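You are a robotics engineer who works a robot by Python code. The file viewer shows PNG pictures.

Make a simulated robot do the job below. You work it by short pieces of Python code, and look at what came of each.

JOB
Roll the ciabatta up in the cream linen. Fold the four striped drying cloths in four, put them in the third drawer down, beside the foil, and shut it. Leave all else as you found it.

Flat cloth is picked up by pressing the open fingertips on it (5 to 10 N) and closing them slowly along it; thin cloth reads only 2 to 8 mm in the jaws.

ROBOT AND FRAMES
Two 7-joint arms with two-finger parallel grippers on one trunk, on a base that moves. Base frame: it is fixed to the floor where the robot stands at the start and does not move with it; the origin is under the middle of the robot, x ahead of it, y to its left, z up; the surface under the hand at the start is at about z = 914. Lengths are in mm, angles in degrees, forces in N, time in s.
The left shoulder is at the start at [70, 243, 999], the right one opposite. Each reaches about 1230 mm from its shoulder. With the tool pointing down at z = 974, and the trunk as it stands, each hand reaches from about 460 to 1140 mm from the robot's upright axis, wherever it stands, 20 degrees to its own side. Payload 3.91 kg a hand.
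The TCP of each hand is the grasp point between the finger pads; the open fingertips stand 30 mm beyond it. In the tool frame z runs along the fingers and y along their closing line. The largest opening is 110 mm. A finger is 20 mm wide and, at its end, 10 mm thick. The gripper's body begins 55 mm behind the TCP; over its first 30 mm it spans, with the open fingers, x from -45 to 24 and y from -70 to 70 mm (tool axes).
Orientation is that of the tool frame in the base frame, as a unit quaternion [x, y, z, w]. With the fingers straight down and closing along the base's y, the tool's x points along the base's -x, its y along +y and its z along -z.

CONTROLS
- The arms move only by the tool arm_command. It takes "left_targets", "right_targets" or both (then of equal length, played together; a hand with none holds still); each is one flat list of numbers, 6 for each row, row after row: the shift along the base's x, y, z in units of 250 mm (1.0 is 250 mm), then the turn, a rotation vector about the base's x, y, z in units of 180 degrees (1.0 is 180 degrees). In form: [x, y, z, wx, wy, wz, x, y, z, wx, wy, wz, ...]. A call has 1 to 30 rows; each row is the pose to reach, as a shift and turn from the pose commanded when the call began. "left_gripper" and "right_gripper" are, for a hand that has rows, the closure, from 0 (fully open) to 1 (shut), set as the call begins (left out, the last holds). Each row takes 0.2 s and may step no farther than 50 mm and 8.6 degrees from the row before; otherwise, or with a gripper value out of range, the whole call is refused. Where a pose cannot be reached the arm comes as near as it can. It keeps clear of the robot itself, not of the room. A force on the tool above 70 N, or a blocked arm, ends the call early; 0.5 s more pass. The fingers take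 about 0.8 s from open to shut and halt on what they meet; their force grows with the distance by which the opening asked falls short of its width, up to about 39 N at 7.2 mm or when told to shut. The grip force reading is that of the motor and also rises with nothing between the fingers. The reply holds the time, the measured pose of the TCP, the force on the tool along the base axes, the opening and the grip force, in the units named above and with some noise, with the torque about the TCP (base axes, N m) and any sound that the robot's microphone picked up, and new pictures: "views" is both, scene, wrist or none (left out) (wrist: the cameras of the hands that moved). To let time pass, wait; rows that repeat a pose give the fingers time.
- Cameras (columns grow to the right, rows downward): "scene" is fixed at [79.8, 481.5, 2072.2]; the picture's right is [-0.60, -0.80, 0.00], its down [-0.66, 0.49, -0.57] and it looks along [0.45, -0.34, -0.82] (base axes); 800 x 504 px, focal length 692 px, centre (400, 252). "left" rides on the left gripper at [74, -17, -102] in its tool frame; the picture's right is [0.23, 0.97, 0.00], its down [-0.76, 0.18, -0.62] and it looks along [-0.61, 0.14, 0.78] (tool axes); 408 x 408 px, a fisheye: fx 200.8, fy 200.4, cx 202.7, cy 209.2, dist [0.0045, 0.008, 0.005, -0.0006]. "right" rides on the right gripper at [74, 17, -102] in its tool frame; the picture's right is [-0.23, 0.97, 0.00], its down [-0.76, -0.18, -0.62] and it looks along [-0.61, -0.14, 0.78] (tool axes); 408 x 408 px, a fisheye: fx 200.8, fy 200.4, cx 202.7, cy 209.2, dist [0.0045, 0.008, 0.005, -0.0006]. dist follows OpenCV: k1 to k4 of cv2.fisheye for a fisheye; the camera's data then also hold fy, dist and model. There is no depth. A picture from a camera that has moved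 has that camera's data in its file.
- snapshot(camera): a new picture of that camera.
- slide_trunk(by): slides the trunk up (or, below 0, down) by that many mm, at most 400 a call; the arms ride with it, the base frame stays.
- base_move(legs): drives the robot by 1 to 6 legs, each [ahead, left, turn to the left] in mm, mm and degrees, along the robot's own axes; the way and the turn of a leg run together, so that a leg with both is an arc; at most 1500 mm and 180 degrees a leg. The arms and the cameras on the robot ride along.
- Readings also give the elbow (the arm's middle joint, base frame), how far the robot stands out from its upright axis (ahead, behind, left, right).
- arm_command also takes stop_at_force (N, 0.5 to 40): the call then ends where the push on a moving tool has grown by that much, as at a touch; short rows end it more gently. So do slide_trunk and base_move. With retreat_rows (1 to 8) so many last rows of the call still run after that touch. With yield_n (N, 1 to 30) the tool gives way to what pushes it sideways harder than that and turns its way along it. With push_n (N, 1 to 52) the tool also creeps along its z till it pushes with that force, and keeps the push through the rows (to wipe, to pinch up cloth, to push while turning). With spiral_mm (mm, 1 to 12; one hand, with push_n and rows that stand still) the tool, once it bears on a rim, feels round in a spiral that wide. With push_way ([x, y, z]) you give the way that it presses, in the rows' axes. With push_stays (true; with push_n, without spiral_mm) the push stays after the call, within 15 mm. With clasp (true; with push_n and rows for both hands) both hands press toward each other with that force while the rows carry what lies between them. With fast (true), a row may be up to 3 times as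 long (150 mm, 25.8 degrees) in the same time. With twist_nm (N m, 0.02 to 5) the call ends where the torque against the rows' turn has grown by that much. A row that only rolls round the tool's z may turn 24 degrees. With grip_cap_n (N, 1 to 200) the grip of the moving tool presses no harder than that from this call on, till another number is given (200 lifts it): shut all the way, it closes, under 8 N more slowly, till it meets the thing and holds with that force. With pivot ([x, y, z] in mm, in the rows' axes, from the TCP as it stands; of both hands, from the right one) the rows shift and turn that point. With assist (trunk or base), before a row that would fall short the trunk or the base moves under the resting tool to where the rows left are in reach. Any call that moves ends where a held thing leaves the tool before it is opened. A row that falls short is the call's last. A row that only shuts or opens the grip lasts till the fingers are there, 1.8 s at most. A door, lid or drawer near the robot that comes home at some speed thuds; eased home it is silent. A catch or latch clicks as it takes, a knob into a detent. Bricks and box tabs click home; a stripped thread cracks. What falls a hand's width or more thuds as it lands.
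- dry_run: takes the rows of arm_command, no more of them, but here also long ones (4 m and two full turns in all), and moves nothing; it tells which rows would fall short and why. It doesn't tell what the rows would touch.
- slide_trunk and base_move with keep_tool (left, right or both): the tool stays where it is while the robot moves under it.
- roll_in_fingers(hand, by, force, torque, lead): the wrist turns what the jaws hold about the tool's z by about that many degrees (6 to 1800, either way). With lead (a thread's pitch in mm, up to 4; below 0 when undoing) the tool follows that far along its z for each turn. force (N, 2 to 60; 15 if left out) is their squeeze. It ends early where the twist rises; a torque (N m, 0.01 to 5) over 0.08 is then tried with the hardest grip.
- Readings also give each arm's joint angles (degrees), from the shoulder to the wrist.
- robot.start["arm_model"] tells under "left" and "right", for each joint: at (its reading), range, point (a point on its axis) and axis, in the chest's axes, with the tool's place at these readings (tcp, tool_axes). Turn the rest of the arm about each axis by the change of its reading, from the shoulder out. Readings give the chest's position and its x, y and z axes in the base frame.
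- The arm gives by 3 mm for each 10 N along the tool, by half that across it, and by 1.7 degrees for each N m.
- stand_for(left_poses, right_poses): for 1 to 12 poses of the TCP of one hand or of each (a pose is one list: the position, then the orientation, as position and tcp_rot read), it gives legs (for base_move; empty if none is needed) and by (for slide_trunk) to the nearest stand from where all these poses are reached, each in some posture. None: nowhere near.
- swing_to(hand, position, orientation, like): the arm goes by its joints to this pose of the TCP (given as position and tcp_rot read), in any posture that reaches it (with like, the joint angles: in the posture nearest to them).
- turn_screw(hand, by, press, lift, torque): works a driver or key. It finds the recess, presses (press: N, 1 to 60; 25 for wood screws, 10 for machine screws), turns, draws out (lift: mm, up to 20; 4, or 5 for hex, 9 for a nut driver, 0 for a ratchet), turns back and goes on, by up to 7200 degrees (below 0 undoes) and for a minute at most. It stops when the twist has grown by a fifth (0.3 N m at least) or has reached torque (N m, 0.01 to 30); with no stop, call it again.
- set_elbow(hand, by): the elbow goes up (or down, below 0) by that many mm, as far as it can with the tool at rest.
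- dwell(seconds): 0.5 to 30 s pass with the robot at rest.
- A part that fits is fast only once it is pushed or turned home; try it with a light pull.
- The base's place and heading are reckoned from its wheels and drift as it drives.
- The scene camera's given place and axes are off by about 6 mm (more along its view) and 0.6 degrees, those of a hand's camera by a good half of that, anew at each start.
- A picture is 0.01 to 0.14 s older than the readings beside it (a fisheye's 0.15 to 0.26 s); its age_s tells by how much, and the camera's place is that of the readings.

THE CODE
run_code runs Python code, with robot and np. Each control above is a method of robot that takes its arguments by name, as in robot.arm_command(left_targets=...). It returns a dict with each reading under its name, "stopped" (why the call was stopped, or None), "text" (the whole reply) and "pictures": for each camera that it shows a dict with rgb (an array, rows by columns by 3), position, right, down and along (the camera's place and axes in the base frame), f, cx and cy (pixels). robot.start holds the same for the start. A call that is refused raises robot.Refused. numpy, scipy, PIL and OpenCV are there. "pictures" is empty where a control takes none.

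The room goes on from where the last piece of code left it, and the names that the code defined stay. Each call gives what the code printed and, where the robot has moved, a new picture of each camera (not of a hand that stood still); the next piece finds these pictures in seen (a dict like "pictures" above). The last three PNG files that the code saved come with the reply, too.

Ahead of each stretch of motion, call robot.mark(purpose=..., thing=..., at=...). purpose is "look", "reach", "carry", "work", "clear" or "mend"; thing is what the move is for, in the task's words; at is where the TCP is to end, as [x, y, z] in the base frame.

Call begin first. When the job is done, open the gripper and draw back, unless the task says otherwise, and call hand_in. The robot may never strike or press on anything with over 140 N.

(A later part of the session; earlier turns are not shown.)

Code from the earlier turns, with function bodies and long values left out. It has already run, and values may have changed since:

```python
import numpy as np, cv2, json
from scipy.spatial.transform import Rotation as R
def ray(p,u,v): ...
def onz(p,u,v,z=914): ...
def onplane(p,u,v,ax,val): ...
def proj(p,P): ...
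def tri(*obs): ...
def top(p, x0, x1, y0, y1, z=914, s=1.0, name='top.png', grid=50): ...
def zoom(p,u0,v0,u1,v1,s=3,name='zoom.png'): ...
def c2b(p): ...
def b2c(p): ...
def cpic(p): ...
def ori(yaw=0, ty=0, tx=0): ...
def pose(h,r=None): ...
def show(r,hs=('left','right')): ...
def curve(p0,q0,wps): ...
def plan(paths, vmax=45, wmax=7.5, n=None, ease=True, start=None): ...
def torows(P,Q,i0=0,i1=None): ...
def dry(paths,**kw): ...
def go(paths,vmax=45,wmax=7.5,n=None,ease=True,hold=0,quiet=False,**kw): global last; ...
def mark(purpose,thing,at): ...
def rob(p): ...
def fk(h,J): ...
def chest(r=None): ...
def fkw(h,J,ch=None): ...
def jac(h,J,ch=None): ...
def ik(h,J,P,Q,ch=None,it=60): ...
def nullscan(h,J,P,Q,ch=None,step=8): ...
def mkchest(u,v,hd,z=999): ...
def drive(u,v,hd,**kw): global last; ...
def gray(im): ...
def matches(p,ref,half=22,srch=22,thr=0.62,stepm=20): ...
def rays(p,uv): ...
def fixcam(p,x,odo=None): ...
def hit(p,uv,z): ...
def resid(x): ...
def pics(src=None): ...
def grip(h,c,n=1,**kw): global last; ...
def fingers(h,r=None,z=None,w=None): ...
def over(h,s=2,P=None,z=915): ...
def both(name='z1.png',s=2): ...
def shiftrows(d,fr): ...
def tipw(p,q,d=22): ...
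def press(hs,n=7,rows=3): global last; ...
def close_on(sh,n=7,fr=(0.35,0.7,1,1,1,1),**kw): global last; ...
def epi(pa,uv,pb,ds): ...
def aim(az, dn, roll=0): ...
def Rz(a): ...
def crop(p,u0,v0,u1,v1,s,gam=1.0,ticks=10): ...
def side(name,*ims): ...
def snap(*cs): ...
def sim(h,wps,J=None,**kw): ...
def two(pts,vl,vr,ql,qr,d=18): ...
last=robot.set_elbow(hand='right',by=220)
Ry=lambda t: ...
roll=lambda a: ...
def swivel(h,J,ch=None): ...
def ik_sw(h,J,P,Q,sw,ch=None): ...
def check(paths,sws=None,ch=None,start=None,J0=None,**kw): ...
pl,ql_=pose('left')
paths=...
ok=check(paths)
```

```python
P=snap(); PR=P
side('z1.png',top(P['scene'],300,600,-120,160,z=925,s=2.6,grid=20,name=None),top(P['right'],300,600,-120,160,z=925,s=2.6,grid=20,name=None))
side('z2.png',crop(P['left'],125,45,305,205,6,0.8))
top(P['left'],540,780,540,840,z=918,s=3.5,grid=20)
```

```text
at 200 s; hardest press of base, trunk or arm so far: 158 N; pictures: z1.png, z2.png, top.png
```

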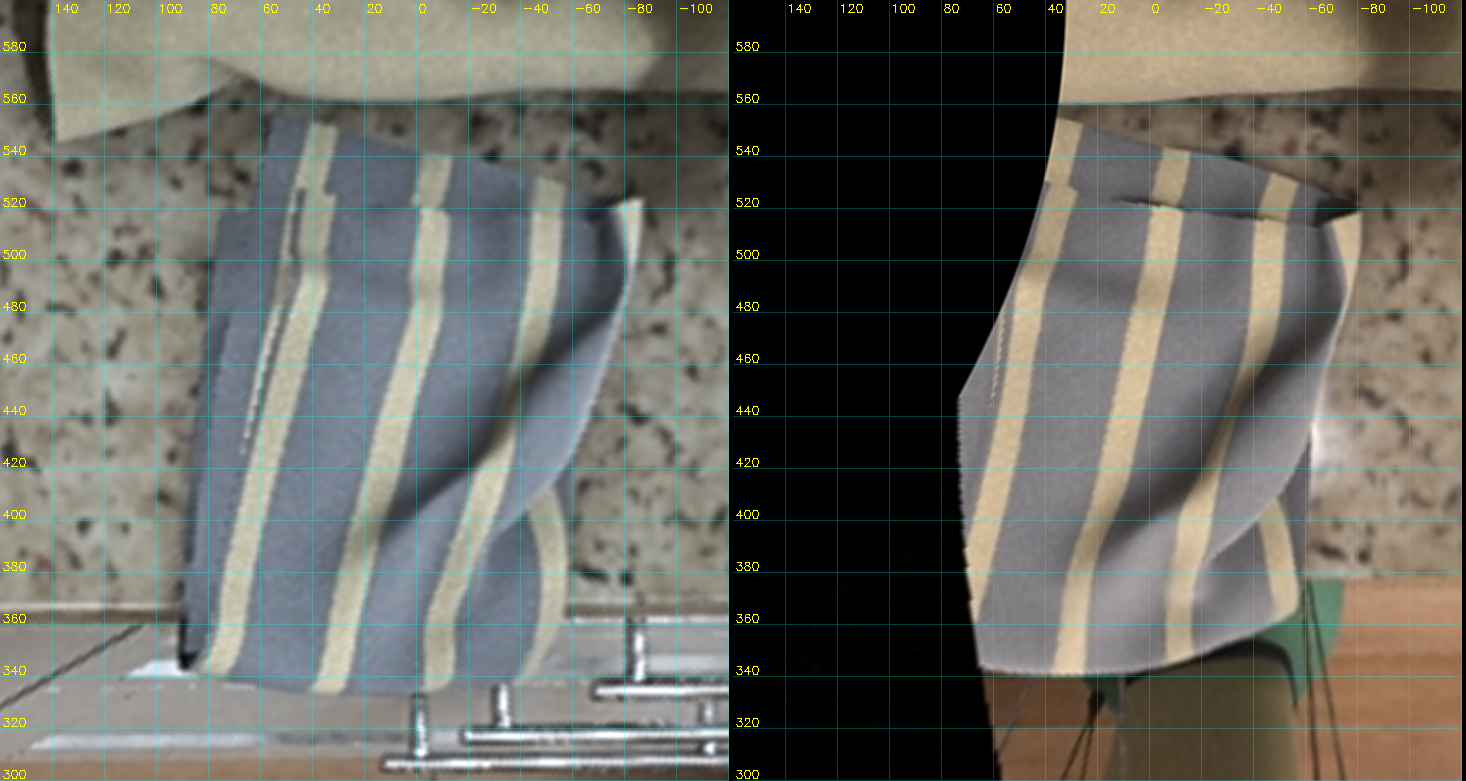

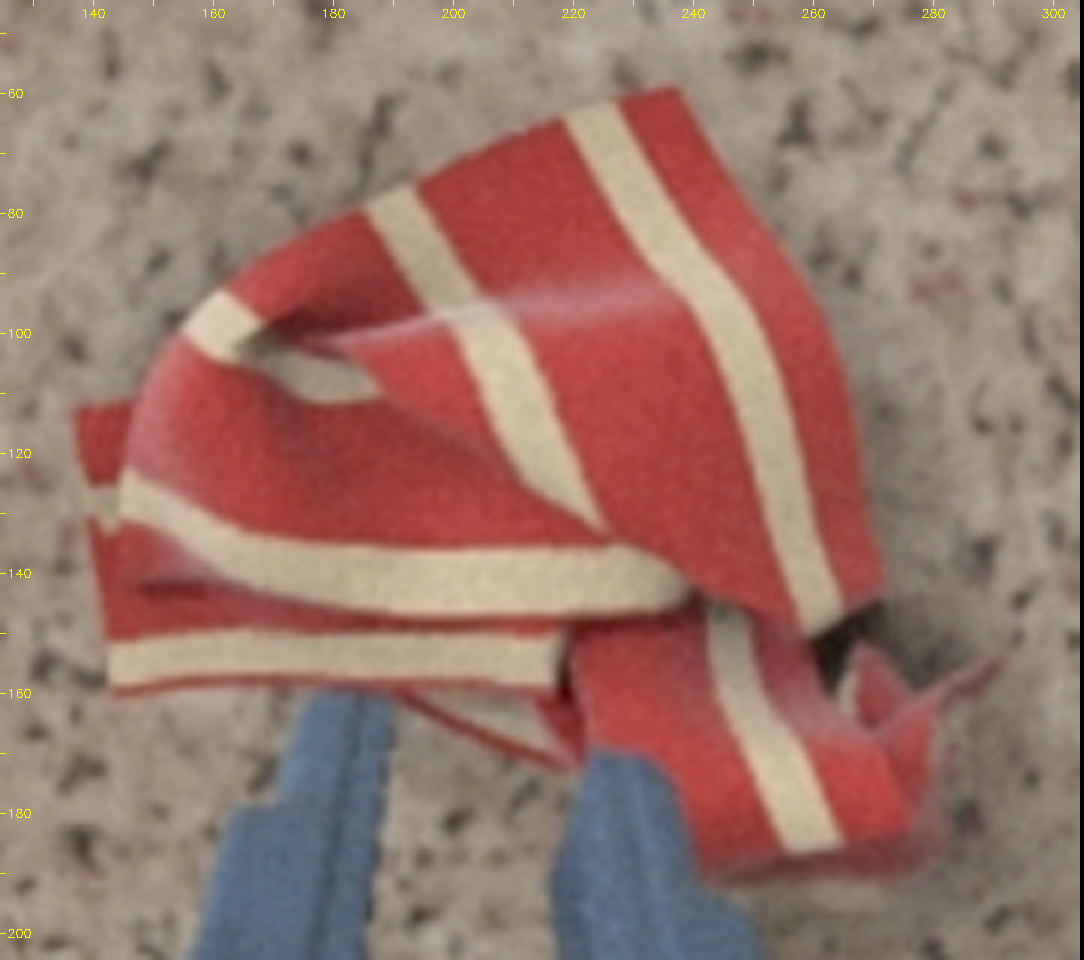

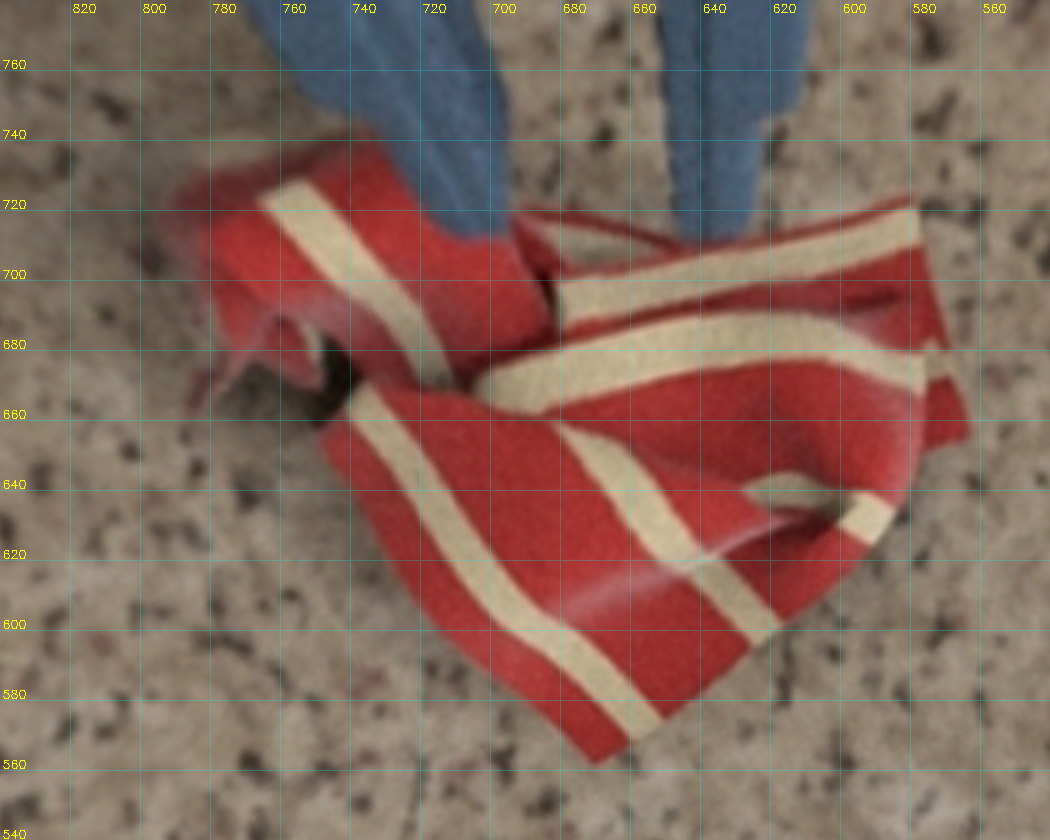

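```python
def tilt_to(az,t):
    # lean the hand's top toward azimuth az by t degrees
    a=np.radians(az); return R.from_rotvec(np.radians(t)*np.array([-np.sin(a),np.cos(a),0]))
def uv(az): a=np.radians(az); return np.array([np.cos(a),np.sin(a),0])
def corner_pose(c,bis,w,yaw,lean=None,z=919,inside=3):
    # pinch across a corner: fingers close along the bisector; returns TCP pose with the lowest tip edge at z
    q=ori(yaw)
    if lean: q=tilt_to(*lean)*q
    mid=np.array([c[0],c[1],z],float)+uv(bis)*(inside+w/2)
    xs=q.apply([1,0,0]); low=-np.sign(xs[2])*xs*8 if abs(xs[2])>0.05 else np.zeros(3)
    tip=mid-low*np.array([0.5,0.5,1])
    return tip-q.apply([0,0,30]),q
gl=corner_pose((562,670),-3,34,-93); gr=corner_pose((724,579),147,30,57,(237,28))
print(gl[0],gr[0])
up=lambda g,d:(g[0]+g[1].apply([0,0,-d]),g[1])
paths={'left':[([610,660,1050],ori(-45)),up(gl,45)],'right':[([600,250,1100],ori(-15,-8,8)),up(gr,50)]}
check(paths,sws=(5,20,35))
gr2=corner_pose((724,579),147,30,-123,(237,28))
check({'right':[([600,250,1100],ori(-105,-8,8)),up(gr2,50)]},sws=(5,20,35))
```

```text
[581.9725907  668.95328088 949.        ] [703.15670451 579.9535518  949.24420029]
left sw 5 end [ 89.  63. -97.  90.  89. -82. -75.] J6 [-87. -82.] J7 [-75.  16.] elb vmax 789 zmin 1253 []
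left sw 20 end [ 108.   60. -125.   90.  100.  -71.  -76.] J6 [-84. -71.] J7 [-76.  16.] elb vmax 777 zmin 1319 []
left sw 35 end [ 121.   53. -146.   90.  111.  -61.  -79.] J6 [-84. -61.] J7 [-79.  16.] elb vmax 751 zmin 1319 ['J3']
right sw 5 end [  87.  -11.  -98.   54.  -98.   55. -160.] J6 [55. 84.] J7 [-160.  -14.] elb vmax 22 zmin 1228 ['J7']
right sw 20 end [  93.  -13. -110.   54.  -85.   48. -160.] J6 [48. 74.] J7 [-160.  -14.] elb vmax 34 zmin 1279 ['J7']
right sw 35 end [  99.  -16. -122.   54.  -70.   42. -162.] J6 [42. 74.] J7 [-162.  -14.] elb vmax 55 zmin 1325 ['J7']
right sw 5 end [ 87. -11. -98.  54. -98.  55.  20.] J6 [55. 82.] J7 [-14.  20.] elb vmax 22 zmin 1228 []
right sw 20 end [  93.  -13. -110.   54.  -85.   48.   20.] J6 [48. 74.] J7 [-14.  21.] elb vmax 34 zmin 1279 []
right sw 35 end [  99.  -16. -122.   54.  -70.   42.   18.] J6 [42. 74.] J7 [-14.  19.] elb vmax 55 zmin 1325 []
at 200 s; hardest press of base, trunk or arm so far: 158 N; pictures: none, as the robot has not moved
```

```python
gr=gr2
paths={'left':[([610,660,1050],ori(-50)),up(gl,40)],'right':[([600,250,1100],ori(-105,-8,8)),up(gr,45)]}
mark('reach','red striped cloth',gr[0])
go(paths,vmax=42,wmax=7,left_gripper=1-34/110,right_gripper=1-30/110,views='wrist')
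P=pics(last['pictures'])
def target_over(h,g,w,P,s=4,box=(120,90,290,260),gam=0.85):
    p=P[h]; u0,v0,u1,v1=box; im=crop(p,u0,v0,u1,v1,s,gam)
    for sg in (1,-1):
        c=np.array([[-10,sg*w/2,30],[10,sg*w/2,30],[10,sg*(w/2+10),30],[-10,sg*(w/2+10),30]],float)
        F=g[1].apply(c)+g[0]-[0,0,3]
        cv2.polylines(im,[np.round((proj(p,F)-[u0,v0]+0.5)*s-0.5).astype(np.int32)],True,(0,255,255),1)
    return im
side('z1.png',target_over('left',gl,34,P,box=(120,60,290,230)),target_over('right',gr,30,P,box=(120,60,290,230)))
```

```text
left [581.8 669.3 988.8] z [-0. -0. -1.] y [ 1.   -0.05 -0.  ] F [0.  0.3 0.5] w 34.0 g 0.0 elb [  96.  788. 1285.] J [  96.   64. -106.   92.   92.  -79.  -73.]
right [691.7 560.8 988.5] z [ 0.25  0.39 -0.88] y [ 0.84 -0.54 -0.  ] F [0.2 0.1 0. ] w 29.6 g 0.0 elb [ 464.   17. 1270.] J [  91.  -11. -106.   56.  -90.   51.   22.]
t 205.3 stopped None base [-141.   35.] 8.4 chest z 1268.1
   left joints allow a turn about the tool's z of: [90.0, -240.0] | right joints allow a turn about the tool's z of: [150.0, -190.0] | hardest press of base, trunk or arm so far: 158 N | stops so far: 1
at 205 s; hardest press of base, trunk or arm so far: 158 N; pictures: scene, right, left, z1.png
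```

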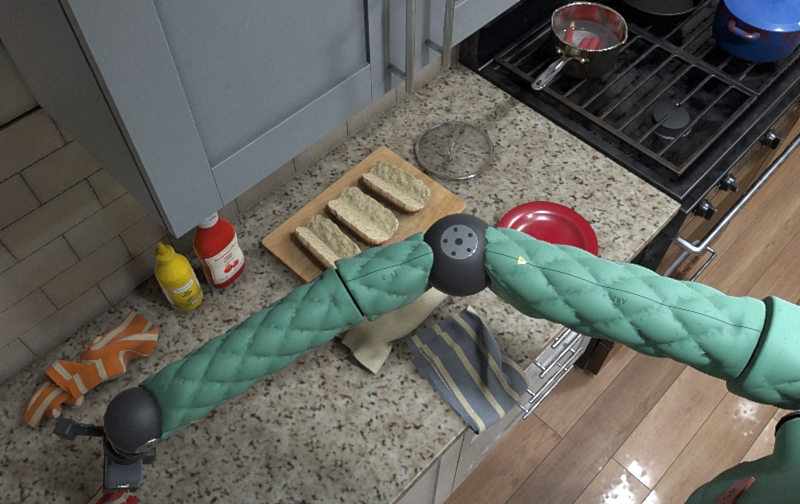

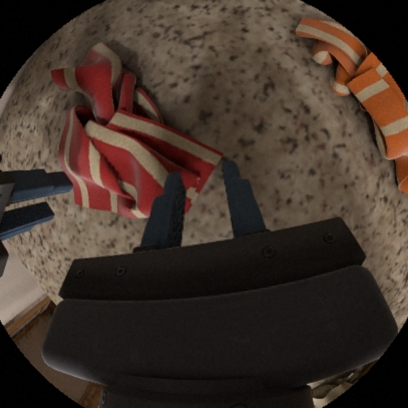

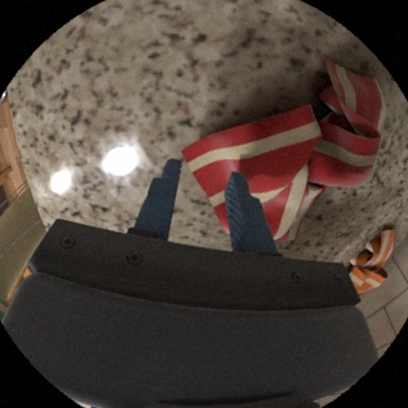

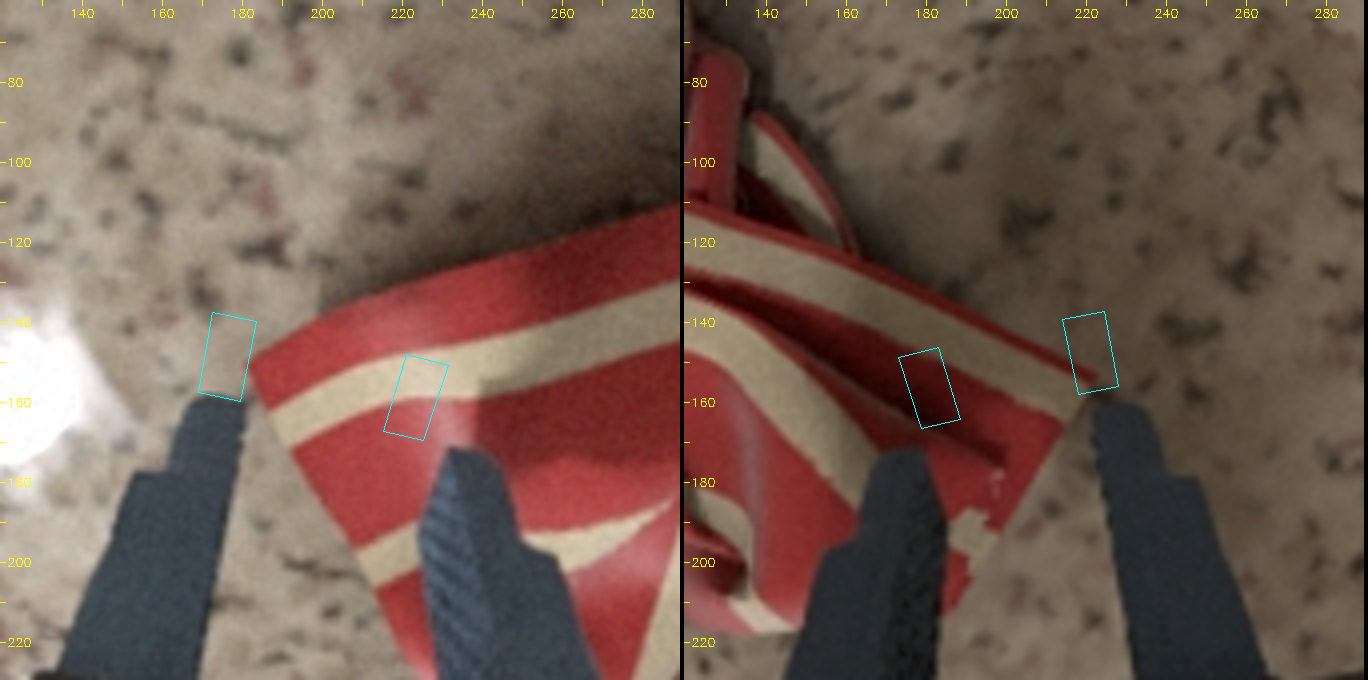

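```python
c1,e1=tri((P['left'],181.5,150),(PR['left'],237.5,59)); c2,e2=tri((P['right'],224,154),(PR['left'],143,160)); print(c1,e1,c2,e2)
c1=onz(P['left'],181.5,150,max(916,c1[2])); c2=onz(P['right'],224,154,max(916,c2[2])); print(c1,c2)
gl=corner_pose(c1[:2],-3,34,-93,inside=4); gr=corner_pose(c2[:2]+uv(57)[:2]*3,147,28,-123,(237,28),inside=3)
go({'left':[gl],'right':[gr]},vmax=14,right_gripper=1-27/110,quiet=True)
press(['left','right'],6)
close_on({'left':uv(-3)*8,'right':uv(147)*4},6,views='wrist')
P=pics(last['pictures'])
side('z1.png',crop(P['left'],130,100,290,230,4,0.8),crop(P['right'],120,100,280,230,4,0.8))
```

```text
[563.4 670.7 918.7] [1.7, 1.7] [726.3 576.3 911. ] [1.0, 1.0]
[565.  671.  918.7] [725.5 575.1 916. ]
left [585.7 670.  946.9] z [ 0.  0. -1.] y [ 1.   -0.06  0.  ] F [0.3 0.9 3.8] w 34.0 g 0.1 elb [ 104.  785. 1269.] J [  92.   63. -106.   90.   90.  -75.  -74.]
right [707.7 578.1 947. ] z [ 0.26  0.4  -0.88] y [ 0.84 -0.55 -0.  ] F [ 0.2 -0.1  5.1] w 26.5 g 0.4 elb [ 449.   49. 1233.] J [  87.  -14. -106.   48.  -90.   49.   17.]
t 207.7 stopped None base [-141.   35.] 8.4 chest z 1268.2
   left joints allow a turn about the tool's z of: [90.0, -240.0] | right joints allow a turn about the tool's z of: [150.0, -180.0] | hardest press of base, trunk or arm so far: 158 N | stops so far: 1
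left [594.7 669.1 946.2] z [ 0.01  0.   -1.  ] y [ 1.   -0.06  0.01] F [1.2 0.9 7. ] w 0.0 g 9.1 elb [ 112.  782. 1267.] J [  92.   62. -106.   89.   90.  -75.  -74.]
right [703.9 580.6 947.1] z [ 0.26  0.4  -0.88] y [ 0.84 -0.55 -0.  ] F [ 0.6 -0.5  5. ] w 0.0 g 11.6 elb [ 447.   51. 1233.] J [  87.  -15. -106.   48.  -90.   49.   18.]
t 209.1 stopped None base [-141.   35.] 8.4 chest z 1268.2
   left joints allow a turn about the tool's z of: [90.0, -240.0] | right joints allow a turn about the tool's z of: [150.0, -180.0] | hardest press of base, trunk or arm so far: 158 N | stops so far: 1
at 209 s; hardest press of base, trunk or arm so far: 158 N; pictures: scene, right, left, z1.png
```

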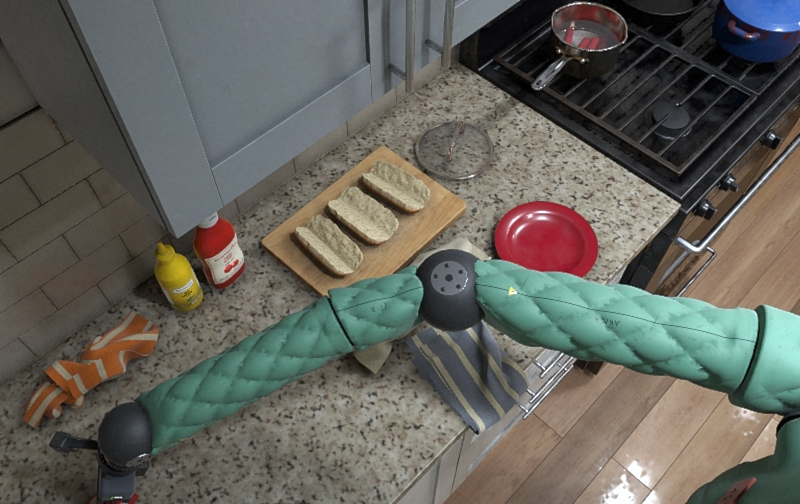

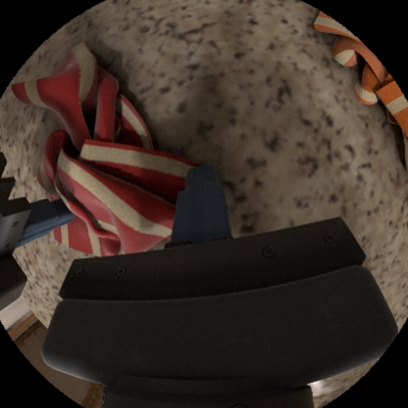

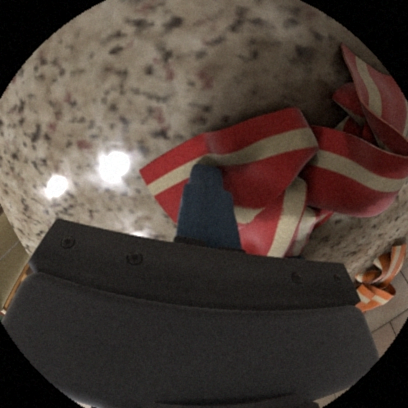

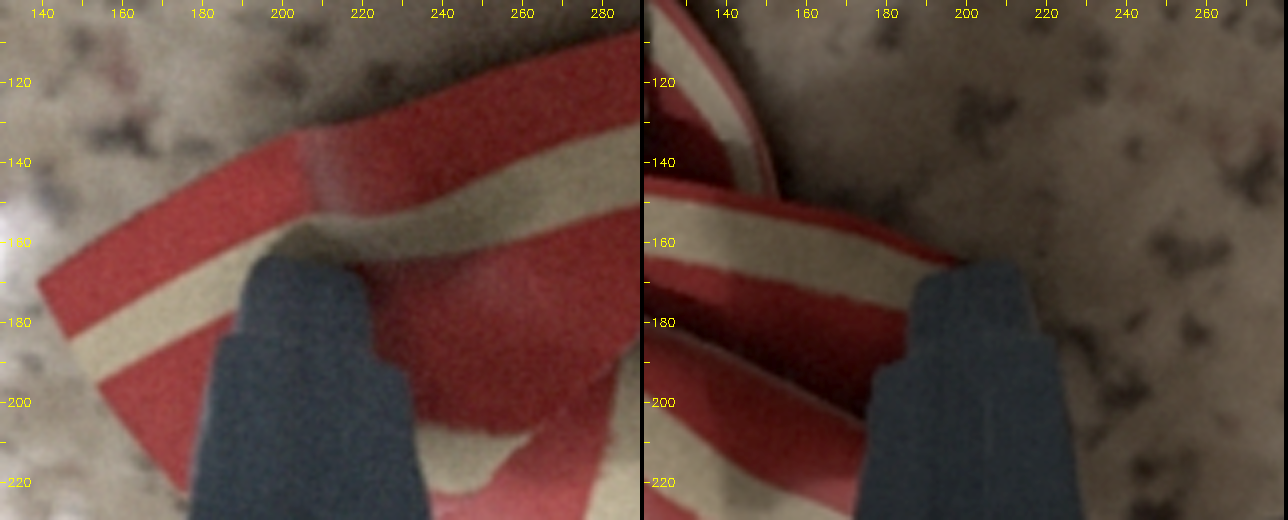

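```python
def edge_pose(c,along,inward,w,yaw,lean=None,z=919,end=7,side_in=8):
    # pinch along an edge from corner c: 'along' azimuth of the edge, 'inward' azimuth into the cloth
    q=ori(yaw)
    if lean: q=tilt_to(*lean)*q
    mid=np.array([c[0],c[1],z],float)+uv(along)*(end+w/2)+uv(inward)*side_in
    xs=q.apply([1,0,0]); low=-np.sign(xs[2])*xs*8 if abs(xs[2])>0.05 else np.zeros(3)
    tip=mid-low*np.array([0.5,0.5,1])
    return tip-q.apply([0,0,30]),q
c1=onz(P['left'],139,170,917); print(c1,onz(P['left'],177,222,917))
gl=edge_pose(c1[:2],-50,40,50,-140); gr=edge_pose((712,585),102,192,50,-168,(192,22))
paths={'left':[up(pose('left'),18),up(gl,32)],'right':[up(pose('right'),18),up(gr,36)]}
ok=check(paths)
mark('mend','red striped cloth',gr[0])
if ok:
    go(paths,vmax=15,wmax=7)
    grip(['left','right'],1-50/110,grip_cap_n=200,views='wrist')
    P=pics(last['pictures'])
    side('z1.png',target_over('left',gl,50,P,box=(120,60,290,230)),target_over('right',gr,50,P,box=(120,60,290,230)))
```

```text
[551.4 668.4 917. ] [583.7 622.9 917. ]
left sw 11 end [  95.   62. -107.   92.   92.  -77. -119.] J6 [-77. -75.] J7 [-119.  -75.] elb vmax 791 zmin 1261 []
right sw 13 end [  88.  -27. -105.   34.  -99.   69.   61.] J6 [49. 69.] J7 [16. 61.] elb vmax 152 zmin 1227 ['J2']
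at 209 s; hardest press of base, trunk or arm so far: 158 N; pictures: none, as the robot has not moved
```

```python
gl=edge_pose(c1[:2],-54,36,50,-144)
paths={'left':[up(pose('left'),18),up(gl,28)],'right':[up(pose('right'),18),([655,490,1010],tilt_to(260,25)*ori(-100))]}
ok=check(paths)
if ok:
    go({h:w[:1] for h,w in paths.items()},vmax=15,quiet=True)
    go({h:w[1:] for h,w in paths.items()},vmax=20,wmax=7,left_gripper=1-50/110,right_gripper=1-50/110,grip_cap_n=200,views='wrist')
    P=pics(last['pictures'])
    side('z1.png',target_over('left',gl,50,P,box=(120,60,290,230)))
```

```text
left sw 11 end [  94.   62. -106.   92.   91.  -77. -122.] J6 [-77. -75.] J7 [-122.  -75.] elb vmax 792 zmin 1261 []
right sw 13 end [  92.   -2. -104.   68.  -81.   53.   -4.] J6 [49. 53.] J7 [-4. 18.] elb vmax 65 zmin 1227 []
left [577.  648.  975.6] z [-0.01  0.   -1.  ] y [ 0.59 -0.81 -0.01] F [0.1 0.4 0.6] w 49.8 g 0.0 elb [  99.  788. 1275.] J [  94.   63. -105.   94.   90.  -79. -122.]
right [ 655.8  490.4 1009.3] z [ 0.08  0.42 -0.91] y [ 0.98 -0.18  0.  ] F [ 0.4 -0.3 -0.1] w 50.2 g 0.1 elb [ 493.  -71. 1275.] J [  92.   -1. -101.   70.  -84.   55.   -2.]
t 212.6 stopped None base [-141.   35.] 8.4 chest z 1266.6
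   left joints allow a turn about the tool's z of: [40.0, -290.0] | right joints allow a turn about the tool's z of: [180.0, -160.0] | hardest press of base, trunk or arm so far: 158 N | stops so far: 1
at 213 s; hardest press of base, trunk or arm so far: 158 N; pictures: scene, right, left, z1.png
```

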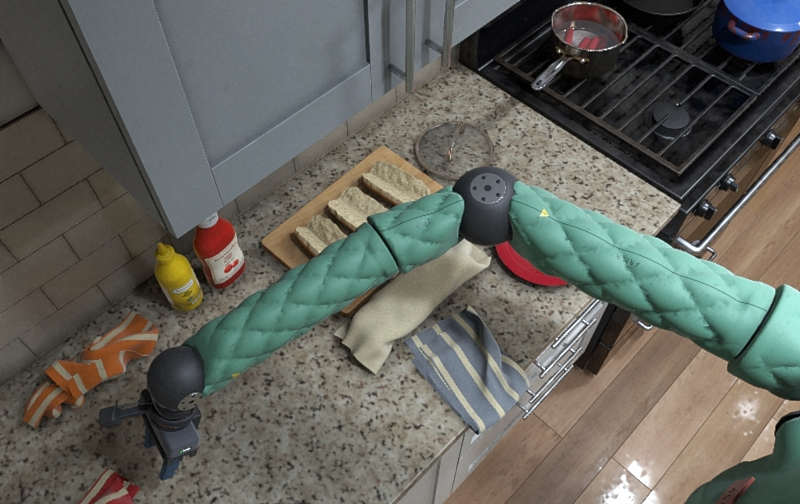

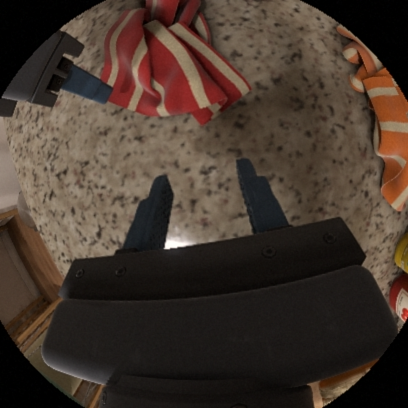

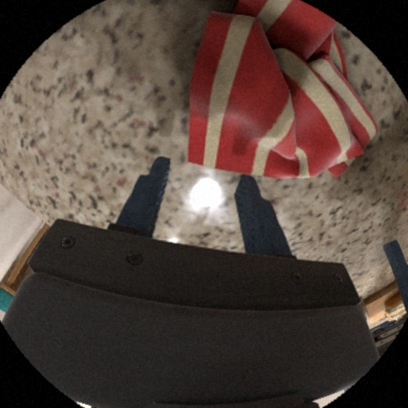

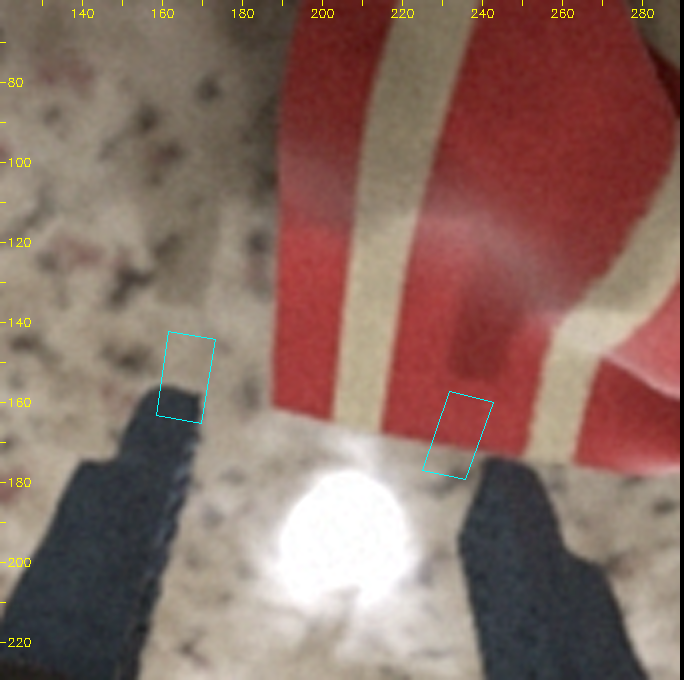

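```python
def azim(a,b): return np.degrees(np.arctan2(b[1]-a[1],b[0]-a[0]))
c1=onz(P['left'],187,161,917); e=onz(P['left'],252,174,917); al=azim(c1,e); print(c1,al)
gl=edge_pose(c1[:2],al,al+90,50,al-90,end=9,side_in=8)
mark('reach','red striped cloth',gl[0])
go({'left':[up(gl,8),gl]},vmax=12,quiet=True)
press(['left'],7,rows=4)
close_on({'left':uv(al)*12},7,views='wrist')
P=pics(last['pictures'])
side('z1.png',crop(P['left'],130,60,290,230,4,0.8))
```

```text
[568.4 655.  917. ] -52.24567515266352
left [595.6 632.8 945.6] z [ 0.01  0.   -1.  ] y [ 0.61 -0.79  0.  ] F [1.  1.2 5.9] w 49.8 g 0.0 elb [ 121.  779. 1263.] J [  91.   61. -104.   92.   89.  -76. -120.]
t 215.7 stopped None base [-141.   35.] 8.4 chest z 1266.7
   left joints allow a turn about the tool's z of: [50.0, -290.0] | hardest press of base, trunk or arm so far: 158 N | stops so far: 1
left [602.9 623.8 945.5] z [ 0.01  0.   -1.  ] y [ 0.61 -0.79  0.  ] F [0.7 0.9 6.7] w 2.4 g 38.9 elb [ 129.  774. 1262.] J [  91.   60. -104.   91.   89.  -76. -119.]
t 217.4 stopped None base [-141.   35.] 8.4 chest z 1266.6
   left joints allow a turn about the tool's z of: [50.0, -290.0] | hardest press of base, trunk or arm so far: 158 N | stops so far: 1
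at 218 s; hardest press of base, trunk or arm so far: 158 N; pictures: scene, left, z1.png
```

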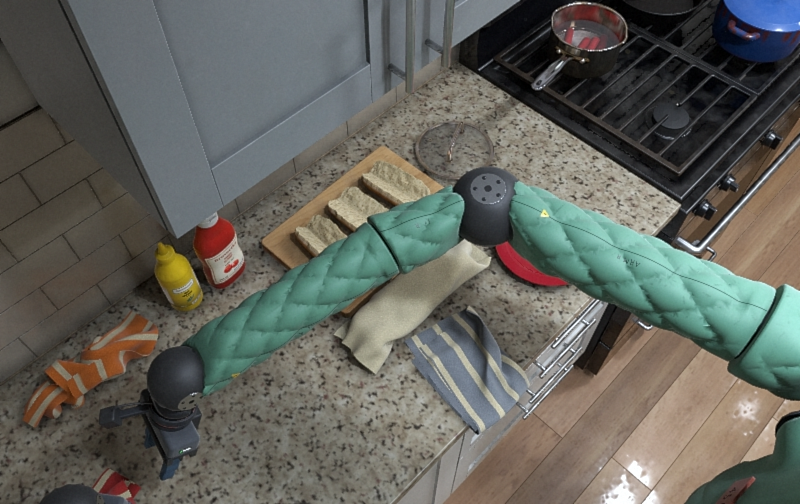

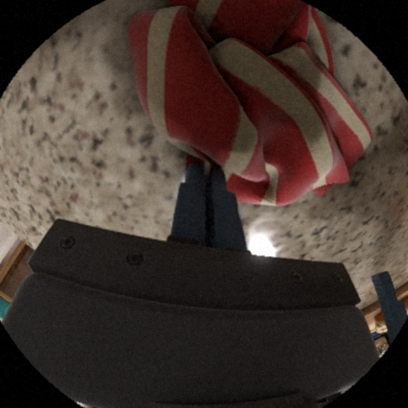

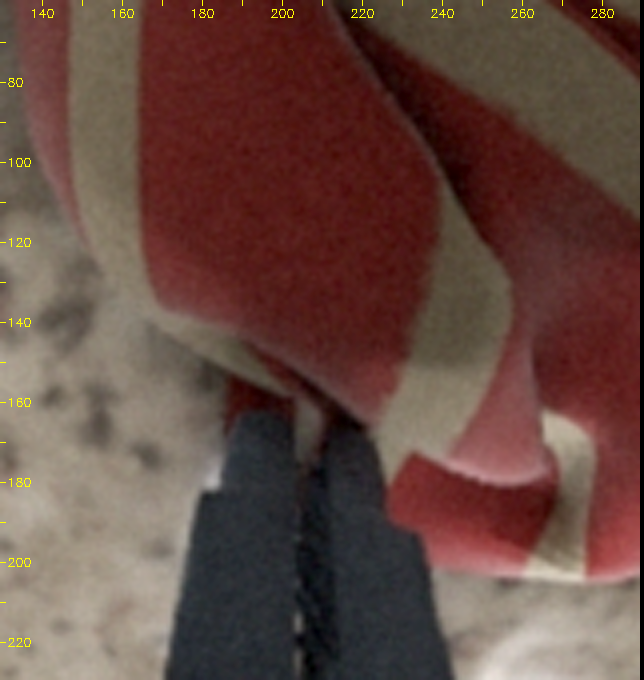

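```python
paths={'left':[([575,612,985],ori(-128)),([435,520,1005],ori(-78))]}
ok=check(paths)
mark('work','red striped cloth',[435,520,1005])
if ok: go(paths,vmax=22)
P=snap('left','right','scene')
side('z1.png',top(P['right'],420,800,480,760,z=918,s=2.6,grid=20,name=None),crop(P['right'],60,0,290,170,3,0.8))
```

```text
left sw 10 end [ 102.   69. -113.  120.   88.  -78.  -37.] J6 [-79. -76.] J7 [-119.  -37.] elb vmax 814 zmin 1255 []
left [ 435.1  520.  1002.3] z [ 0.   -0.01 -1.  ] y [0.98 0.2  0.  ] F [0.4 0.6 0.4] w 2.4 g 38.5 elb [  28.  811. 1274.] J [  94.   71. -103.  121.   86.  -81.  -37.]
t 220.6 stopped None base [-141.   35.] 8.4 chest z 1265.2
   left joints allow a turn about the tool's z of: [130.0, -210.0] | hardest press of base, trunk or arm so far: 158 N | stops so far: 1
at 221 s; hardest press of base, trunk or arm so far: 158 N; pictures: scene, left, z1.png
```

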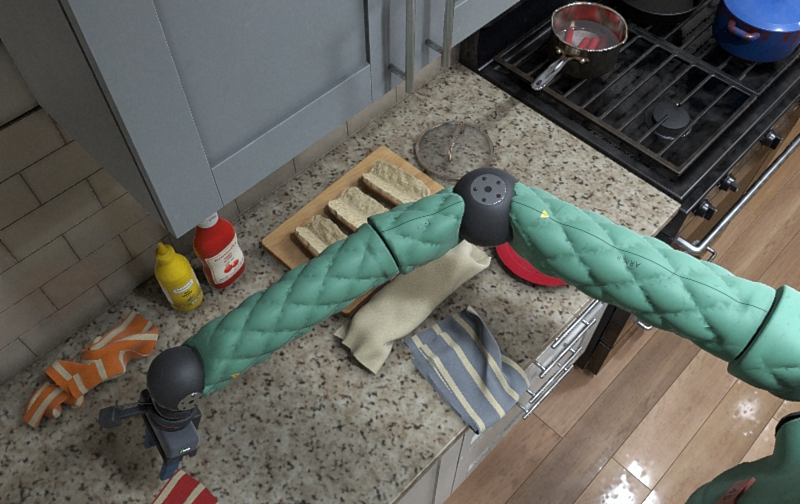

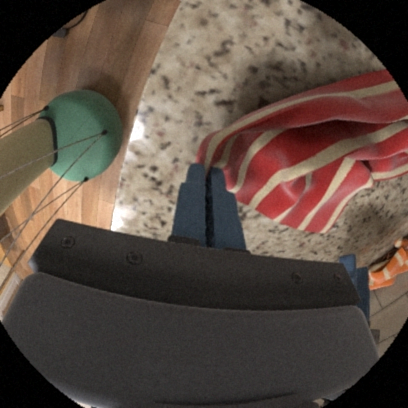

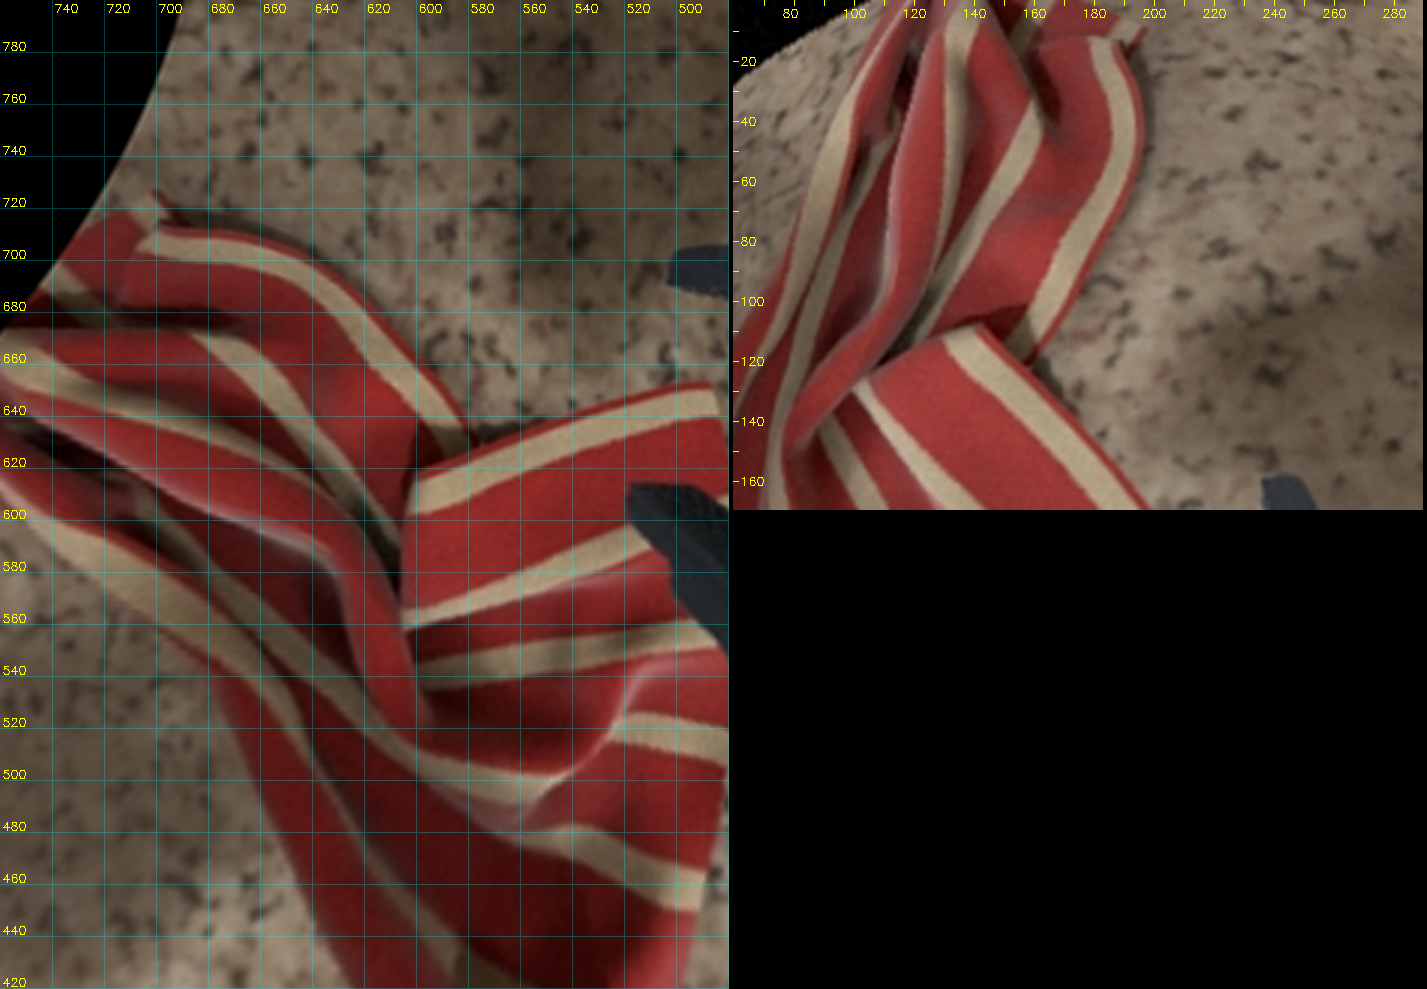

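```python
side('z1.png',top(P['right'],480,720,400,600,z=917,s=3,grid=20,name=None),top(P['scene'],480,720,400,600,z=917,s=3,grid=20,name=None))
side('z2.png',crop(P['right'],100,110,280,260,5,0.8))
```

```text
at 221 s; hardest press of base, trunk or arm so far: 158 N; pictures: z1.png, z2.png
```

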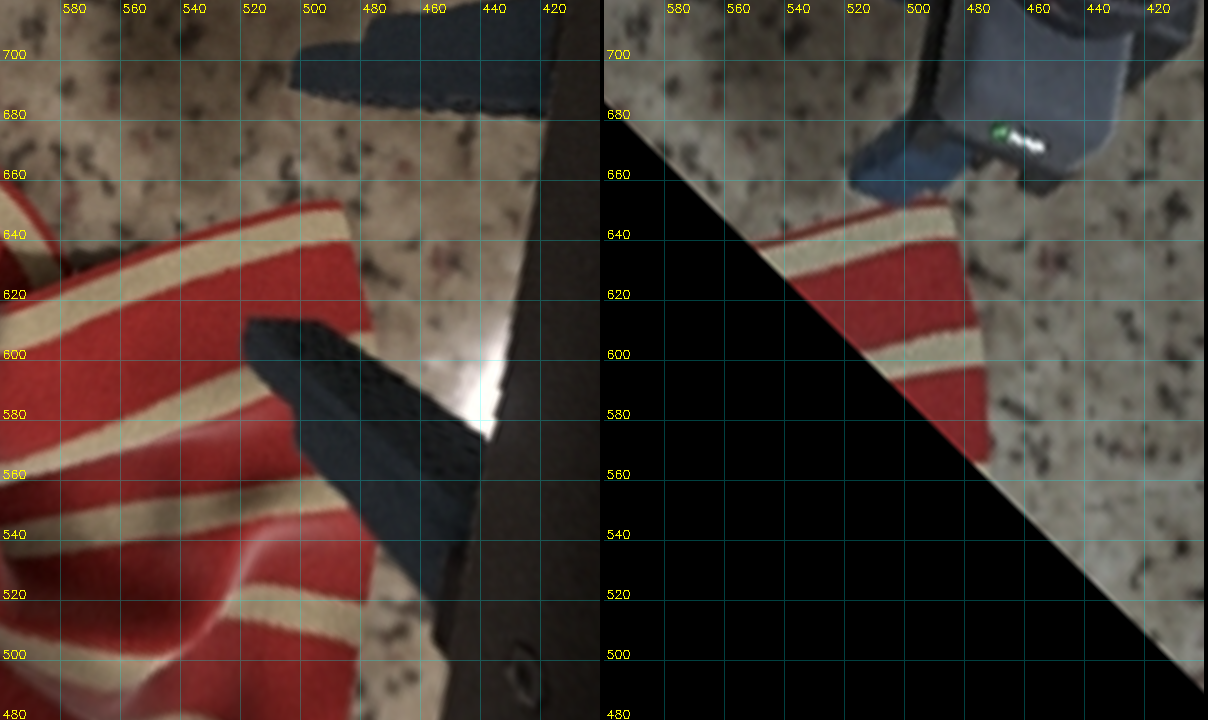

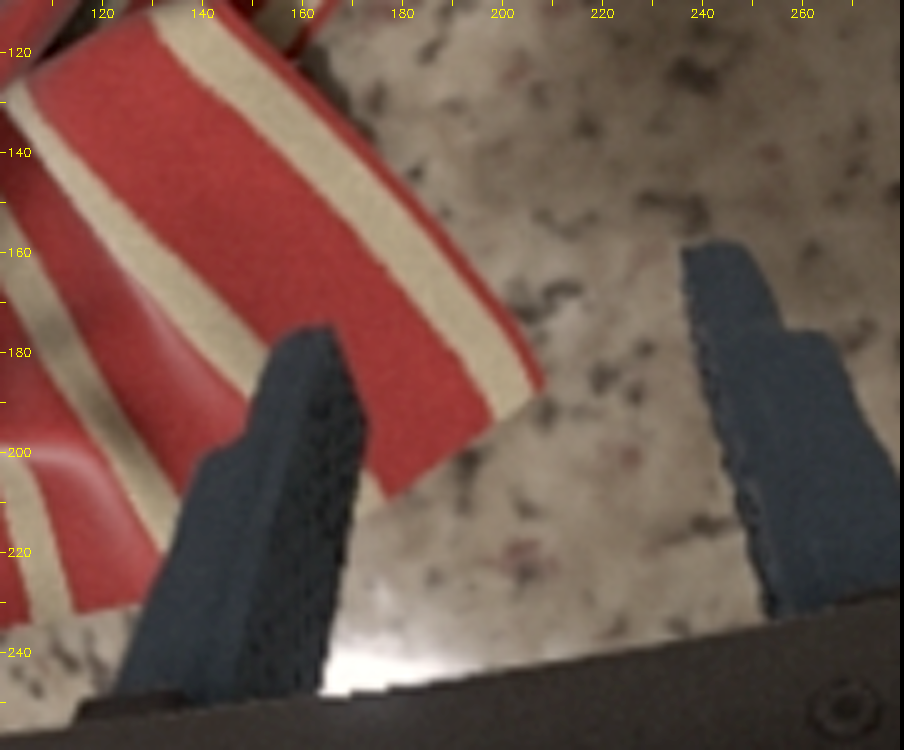

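```python
gr=edge_pose((653,487),194,104,50,-76,(284,15),end=9,side_in=8)
paths={'right':[up(gr,25),gr]}
ok=check(paths)
mark('reach','red striped cloth',gr[0])
if ok:
    go(paths,vmax=15,quiet=True)
    press(['right'],7,rows=4)
    close_on({'right':uv(194)*14},7,views='wrist')
```

```text
right sw 10 end [  88.   -4. -103.   64.  -79.   64.  -29.] J6 [55. 65.] J7 [-29.  -3.] elb vmax -32 zmin 1240 []
right [618.7 482.4 947.5] z [-0.06  0.26 -0.96] y [0.97 0.24 0.  ] F [1.6 0.6 9.7] w 50.2 g 0.2 elb [ 486.  -46. 1238.] J [  88.   -4. -102.   66.  -80.   64.  -28.]
t 223.6 stopped None base [-141.   35.] 8.4 chest z 1265.3
   right joints allow a turn about the tool's z of: [220.0, -140.0] | hardest press of base, trunk or arm so far: 158 N | stops so far: 1
right [606.  479.6 947.5] z [-0.06  0.25 -0.97] y [ 0.97  0.24 -0.  ] F [-0.1 -0.3  8. ] w 2.4 g 37.3 elb [ 487.  -51. 1241.] J [  88.   -3. -102.   68.  -81.   64.  -26.]
t 225.4 stopped None base [-141.   35.] 8.4 chest z 1265.3
   right joints allow a turn about the tool's z of: [200.0, -140.0] | hardest press of base, trunk or arm so far: 158 N | stops so far: 1
at 226 s; hardest press of base, trunk or arm so far: 158 N; pictures: scene, right
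```

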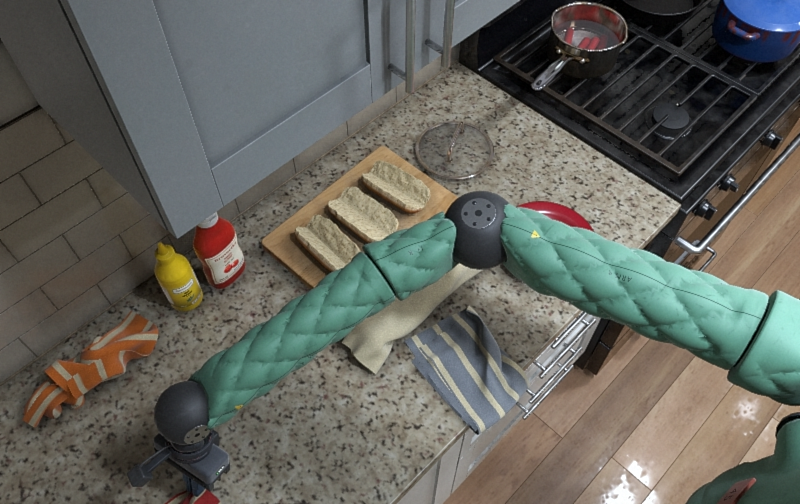

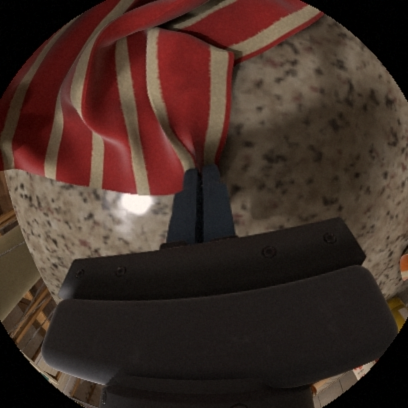

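```python
paths={'left':[([440,505,1090],ori(-95,-3)),([440,475,1230],ori(-130,-8)),([450,445,1365],ori(-170,-12))],
       'right':[([597,420,1075],ori(-100,-3,8)),([555,335,1230],ori(-138,-8,5)),([450,262,1365],ori(-180,-12))]}
ok=check(paths,sws=(10,30))
mark('work','red striped cloth',[450,445,1365])
if ok: go(paths,vmax=30,wmax=6)
```

```text
left sw 10 end [ 141.   59. -118.  117.  111.  -87. -126.] J6 [-87. -79.] J7 [-126.  -37.] elb vmax 816 zmin 1269 []
left sw 30 end [ 162.   48. -146.  117.  122.  -71. -134.] J6 [-81. -62.] J7 [-134.  -37.] elb vmax 816 zmin 1269 ['J3']
right sw 10 end [114.  16. -84. 105. -77.  98.  98.] J6 [64. 98.] J7 [-28.  98.] elb vmax -40 zmin 1235 []
right sw 30 end [ 129.   16. -101.  105.  -65.   82.   93.] J6 [62. 82.] J7 [-28.  93.] elb vmax -40 zmin 1235 []
at 226 s; hardest press of base, trunk or arm so far: 158 N; pictures: none, as the robot has not moved
```

```python
go(paths,vmax=30,wmax=6)
```

```text
left [ 449.7  444.9 1365.2] z [ 0.21 -0.   -0.98] y [ 0.17 -0.98  0.04] F [-0.   0.4  0.3] w 2.4 g 39.4 elb [  75.  781. 1390.] J [ 116.   63.  -86.  118.  104. -100. -122.]
right [ 449.   261.1 1363. ] z [ 0.21 -0.   -0.98] y [ 0. -1.  0.] F [ 0.2 -0.2  0.2] w 2.4 g 38.2 elb [ 388. -244. 1602.] J [ 130.   16. -100.  106.  -65.   83.   94.]
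t 230.7 stopped None base [-141.   35.] 8.4 chest z 1264.7
   left joints allow a turn about the tool's z of: [50.0, -300.0] | right joints allow a turn about the tool's z of: [120.0, -270.0] | hardest press of base, trunk or arm so far: 158 N | stops so far: 1
at 231 s; hardest press of base, trunk or arm so far: 158 N; pictures: scene, right, left
```

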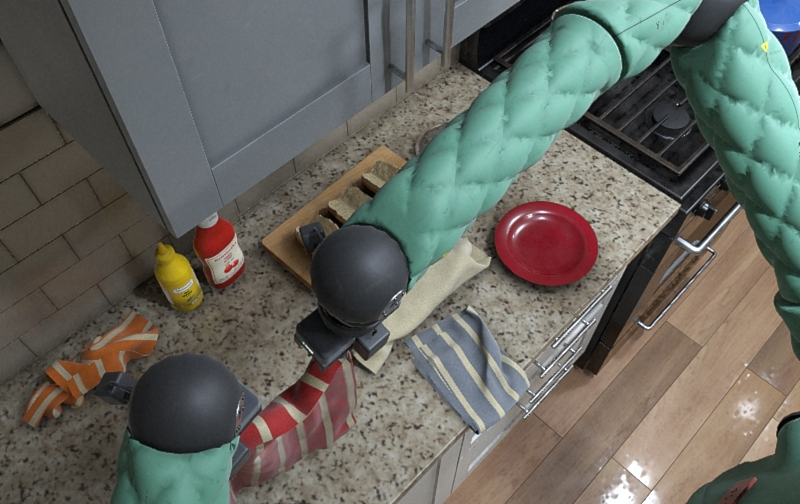

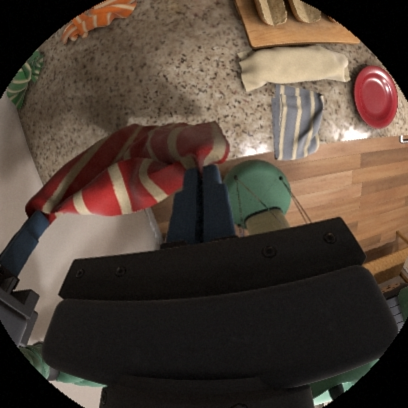

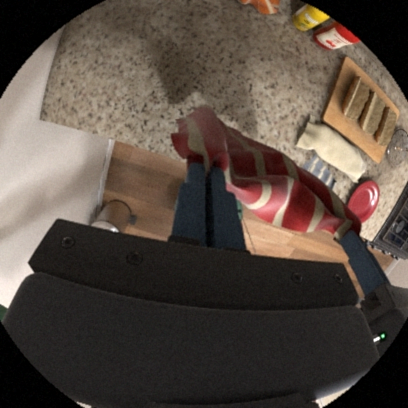

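```python
go({'left':[([450,462,1365],ori(-170,-12))],'right':[([450,245,1365],ori(-180,-12))]},vmax=8,hold=2)
P=snap()
side('z1.png',crop(P['scene'],200,340,380,504,4,0.8),crop(P['right'],10,100,250,250,3,0.8))
side('z2.png',crop(P['left'],150,90,380,260,4,0.8))
```

```text
left [ 450.   460.4 1364.8] z [ 0.21 -0.   -0.98] y [ 0.16 -0.99  0.04] F [ 0.3 -4.8  0.1] w 2.4 g 39.0 elb [  66.  786. 1385.] J [ 116.   64.  -86.  117.  104. -100. -124.]
right [ 449.5  246.4 1364.8] z [ 0.21  0.   -0.98] y [ 0. -1. -0.] F [-0.1  5.2  0. ] w 2.4 g 38.7 elb [ 387. -260. 1600.] J [ 130.   17. -100.  107.  -65.   83.   94.]
t 235.5 stopped None base [-141.   35.] 8.4 chest z 1264.7
   left joints allow a turn about the tool's z of: [40.0, -300.0] | right joints allow a turn about the tool's z of: [120.0, -270.0] | hardest press of base, trunk or arm so far: 158 N | stops so far: 1
at 237 s; hardest press of base, trunk or arm so far: 158 N; pictures: scene, right, left, z1.png, z2.png
```

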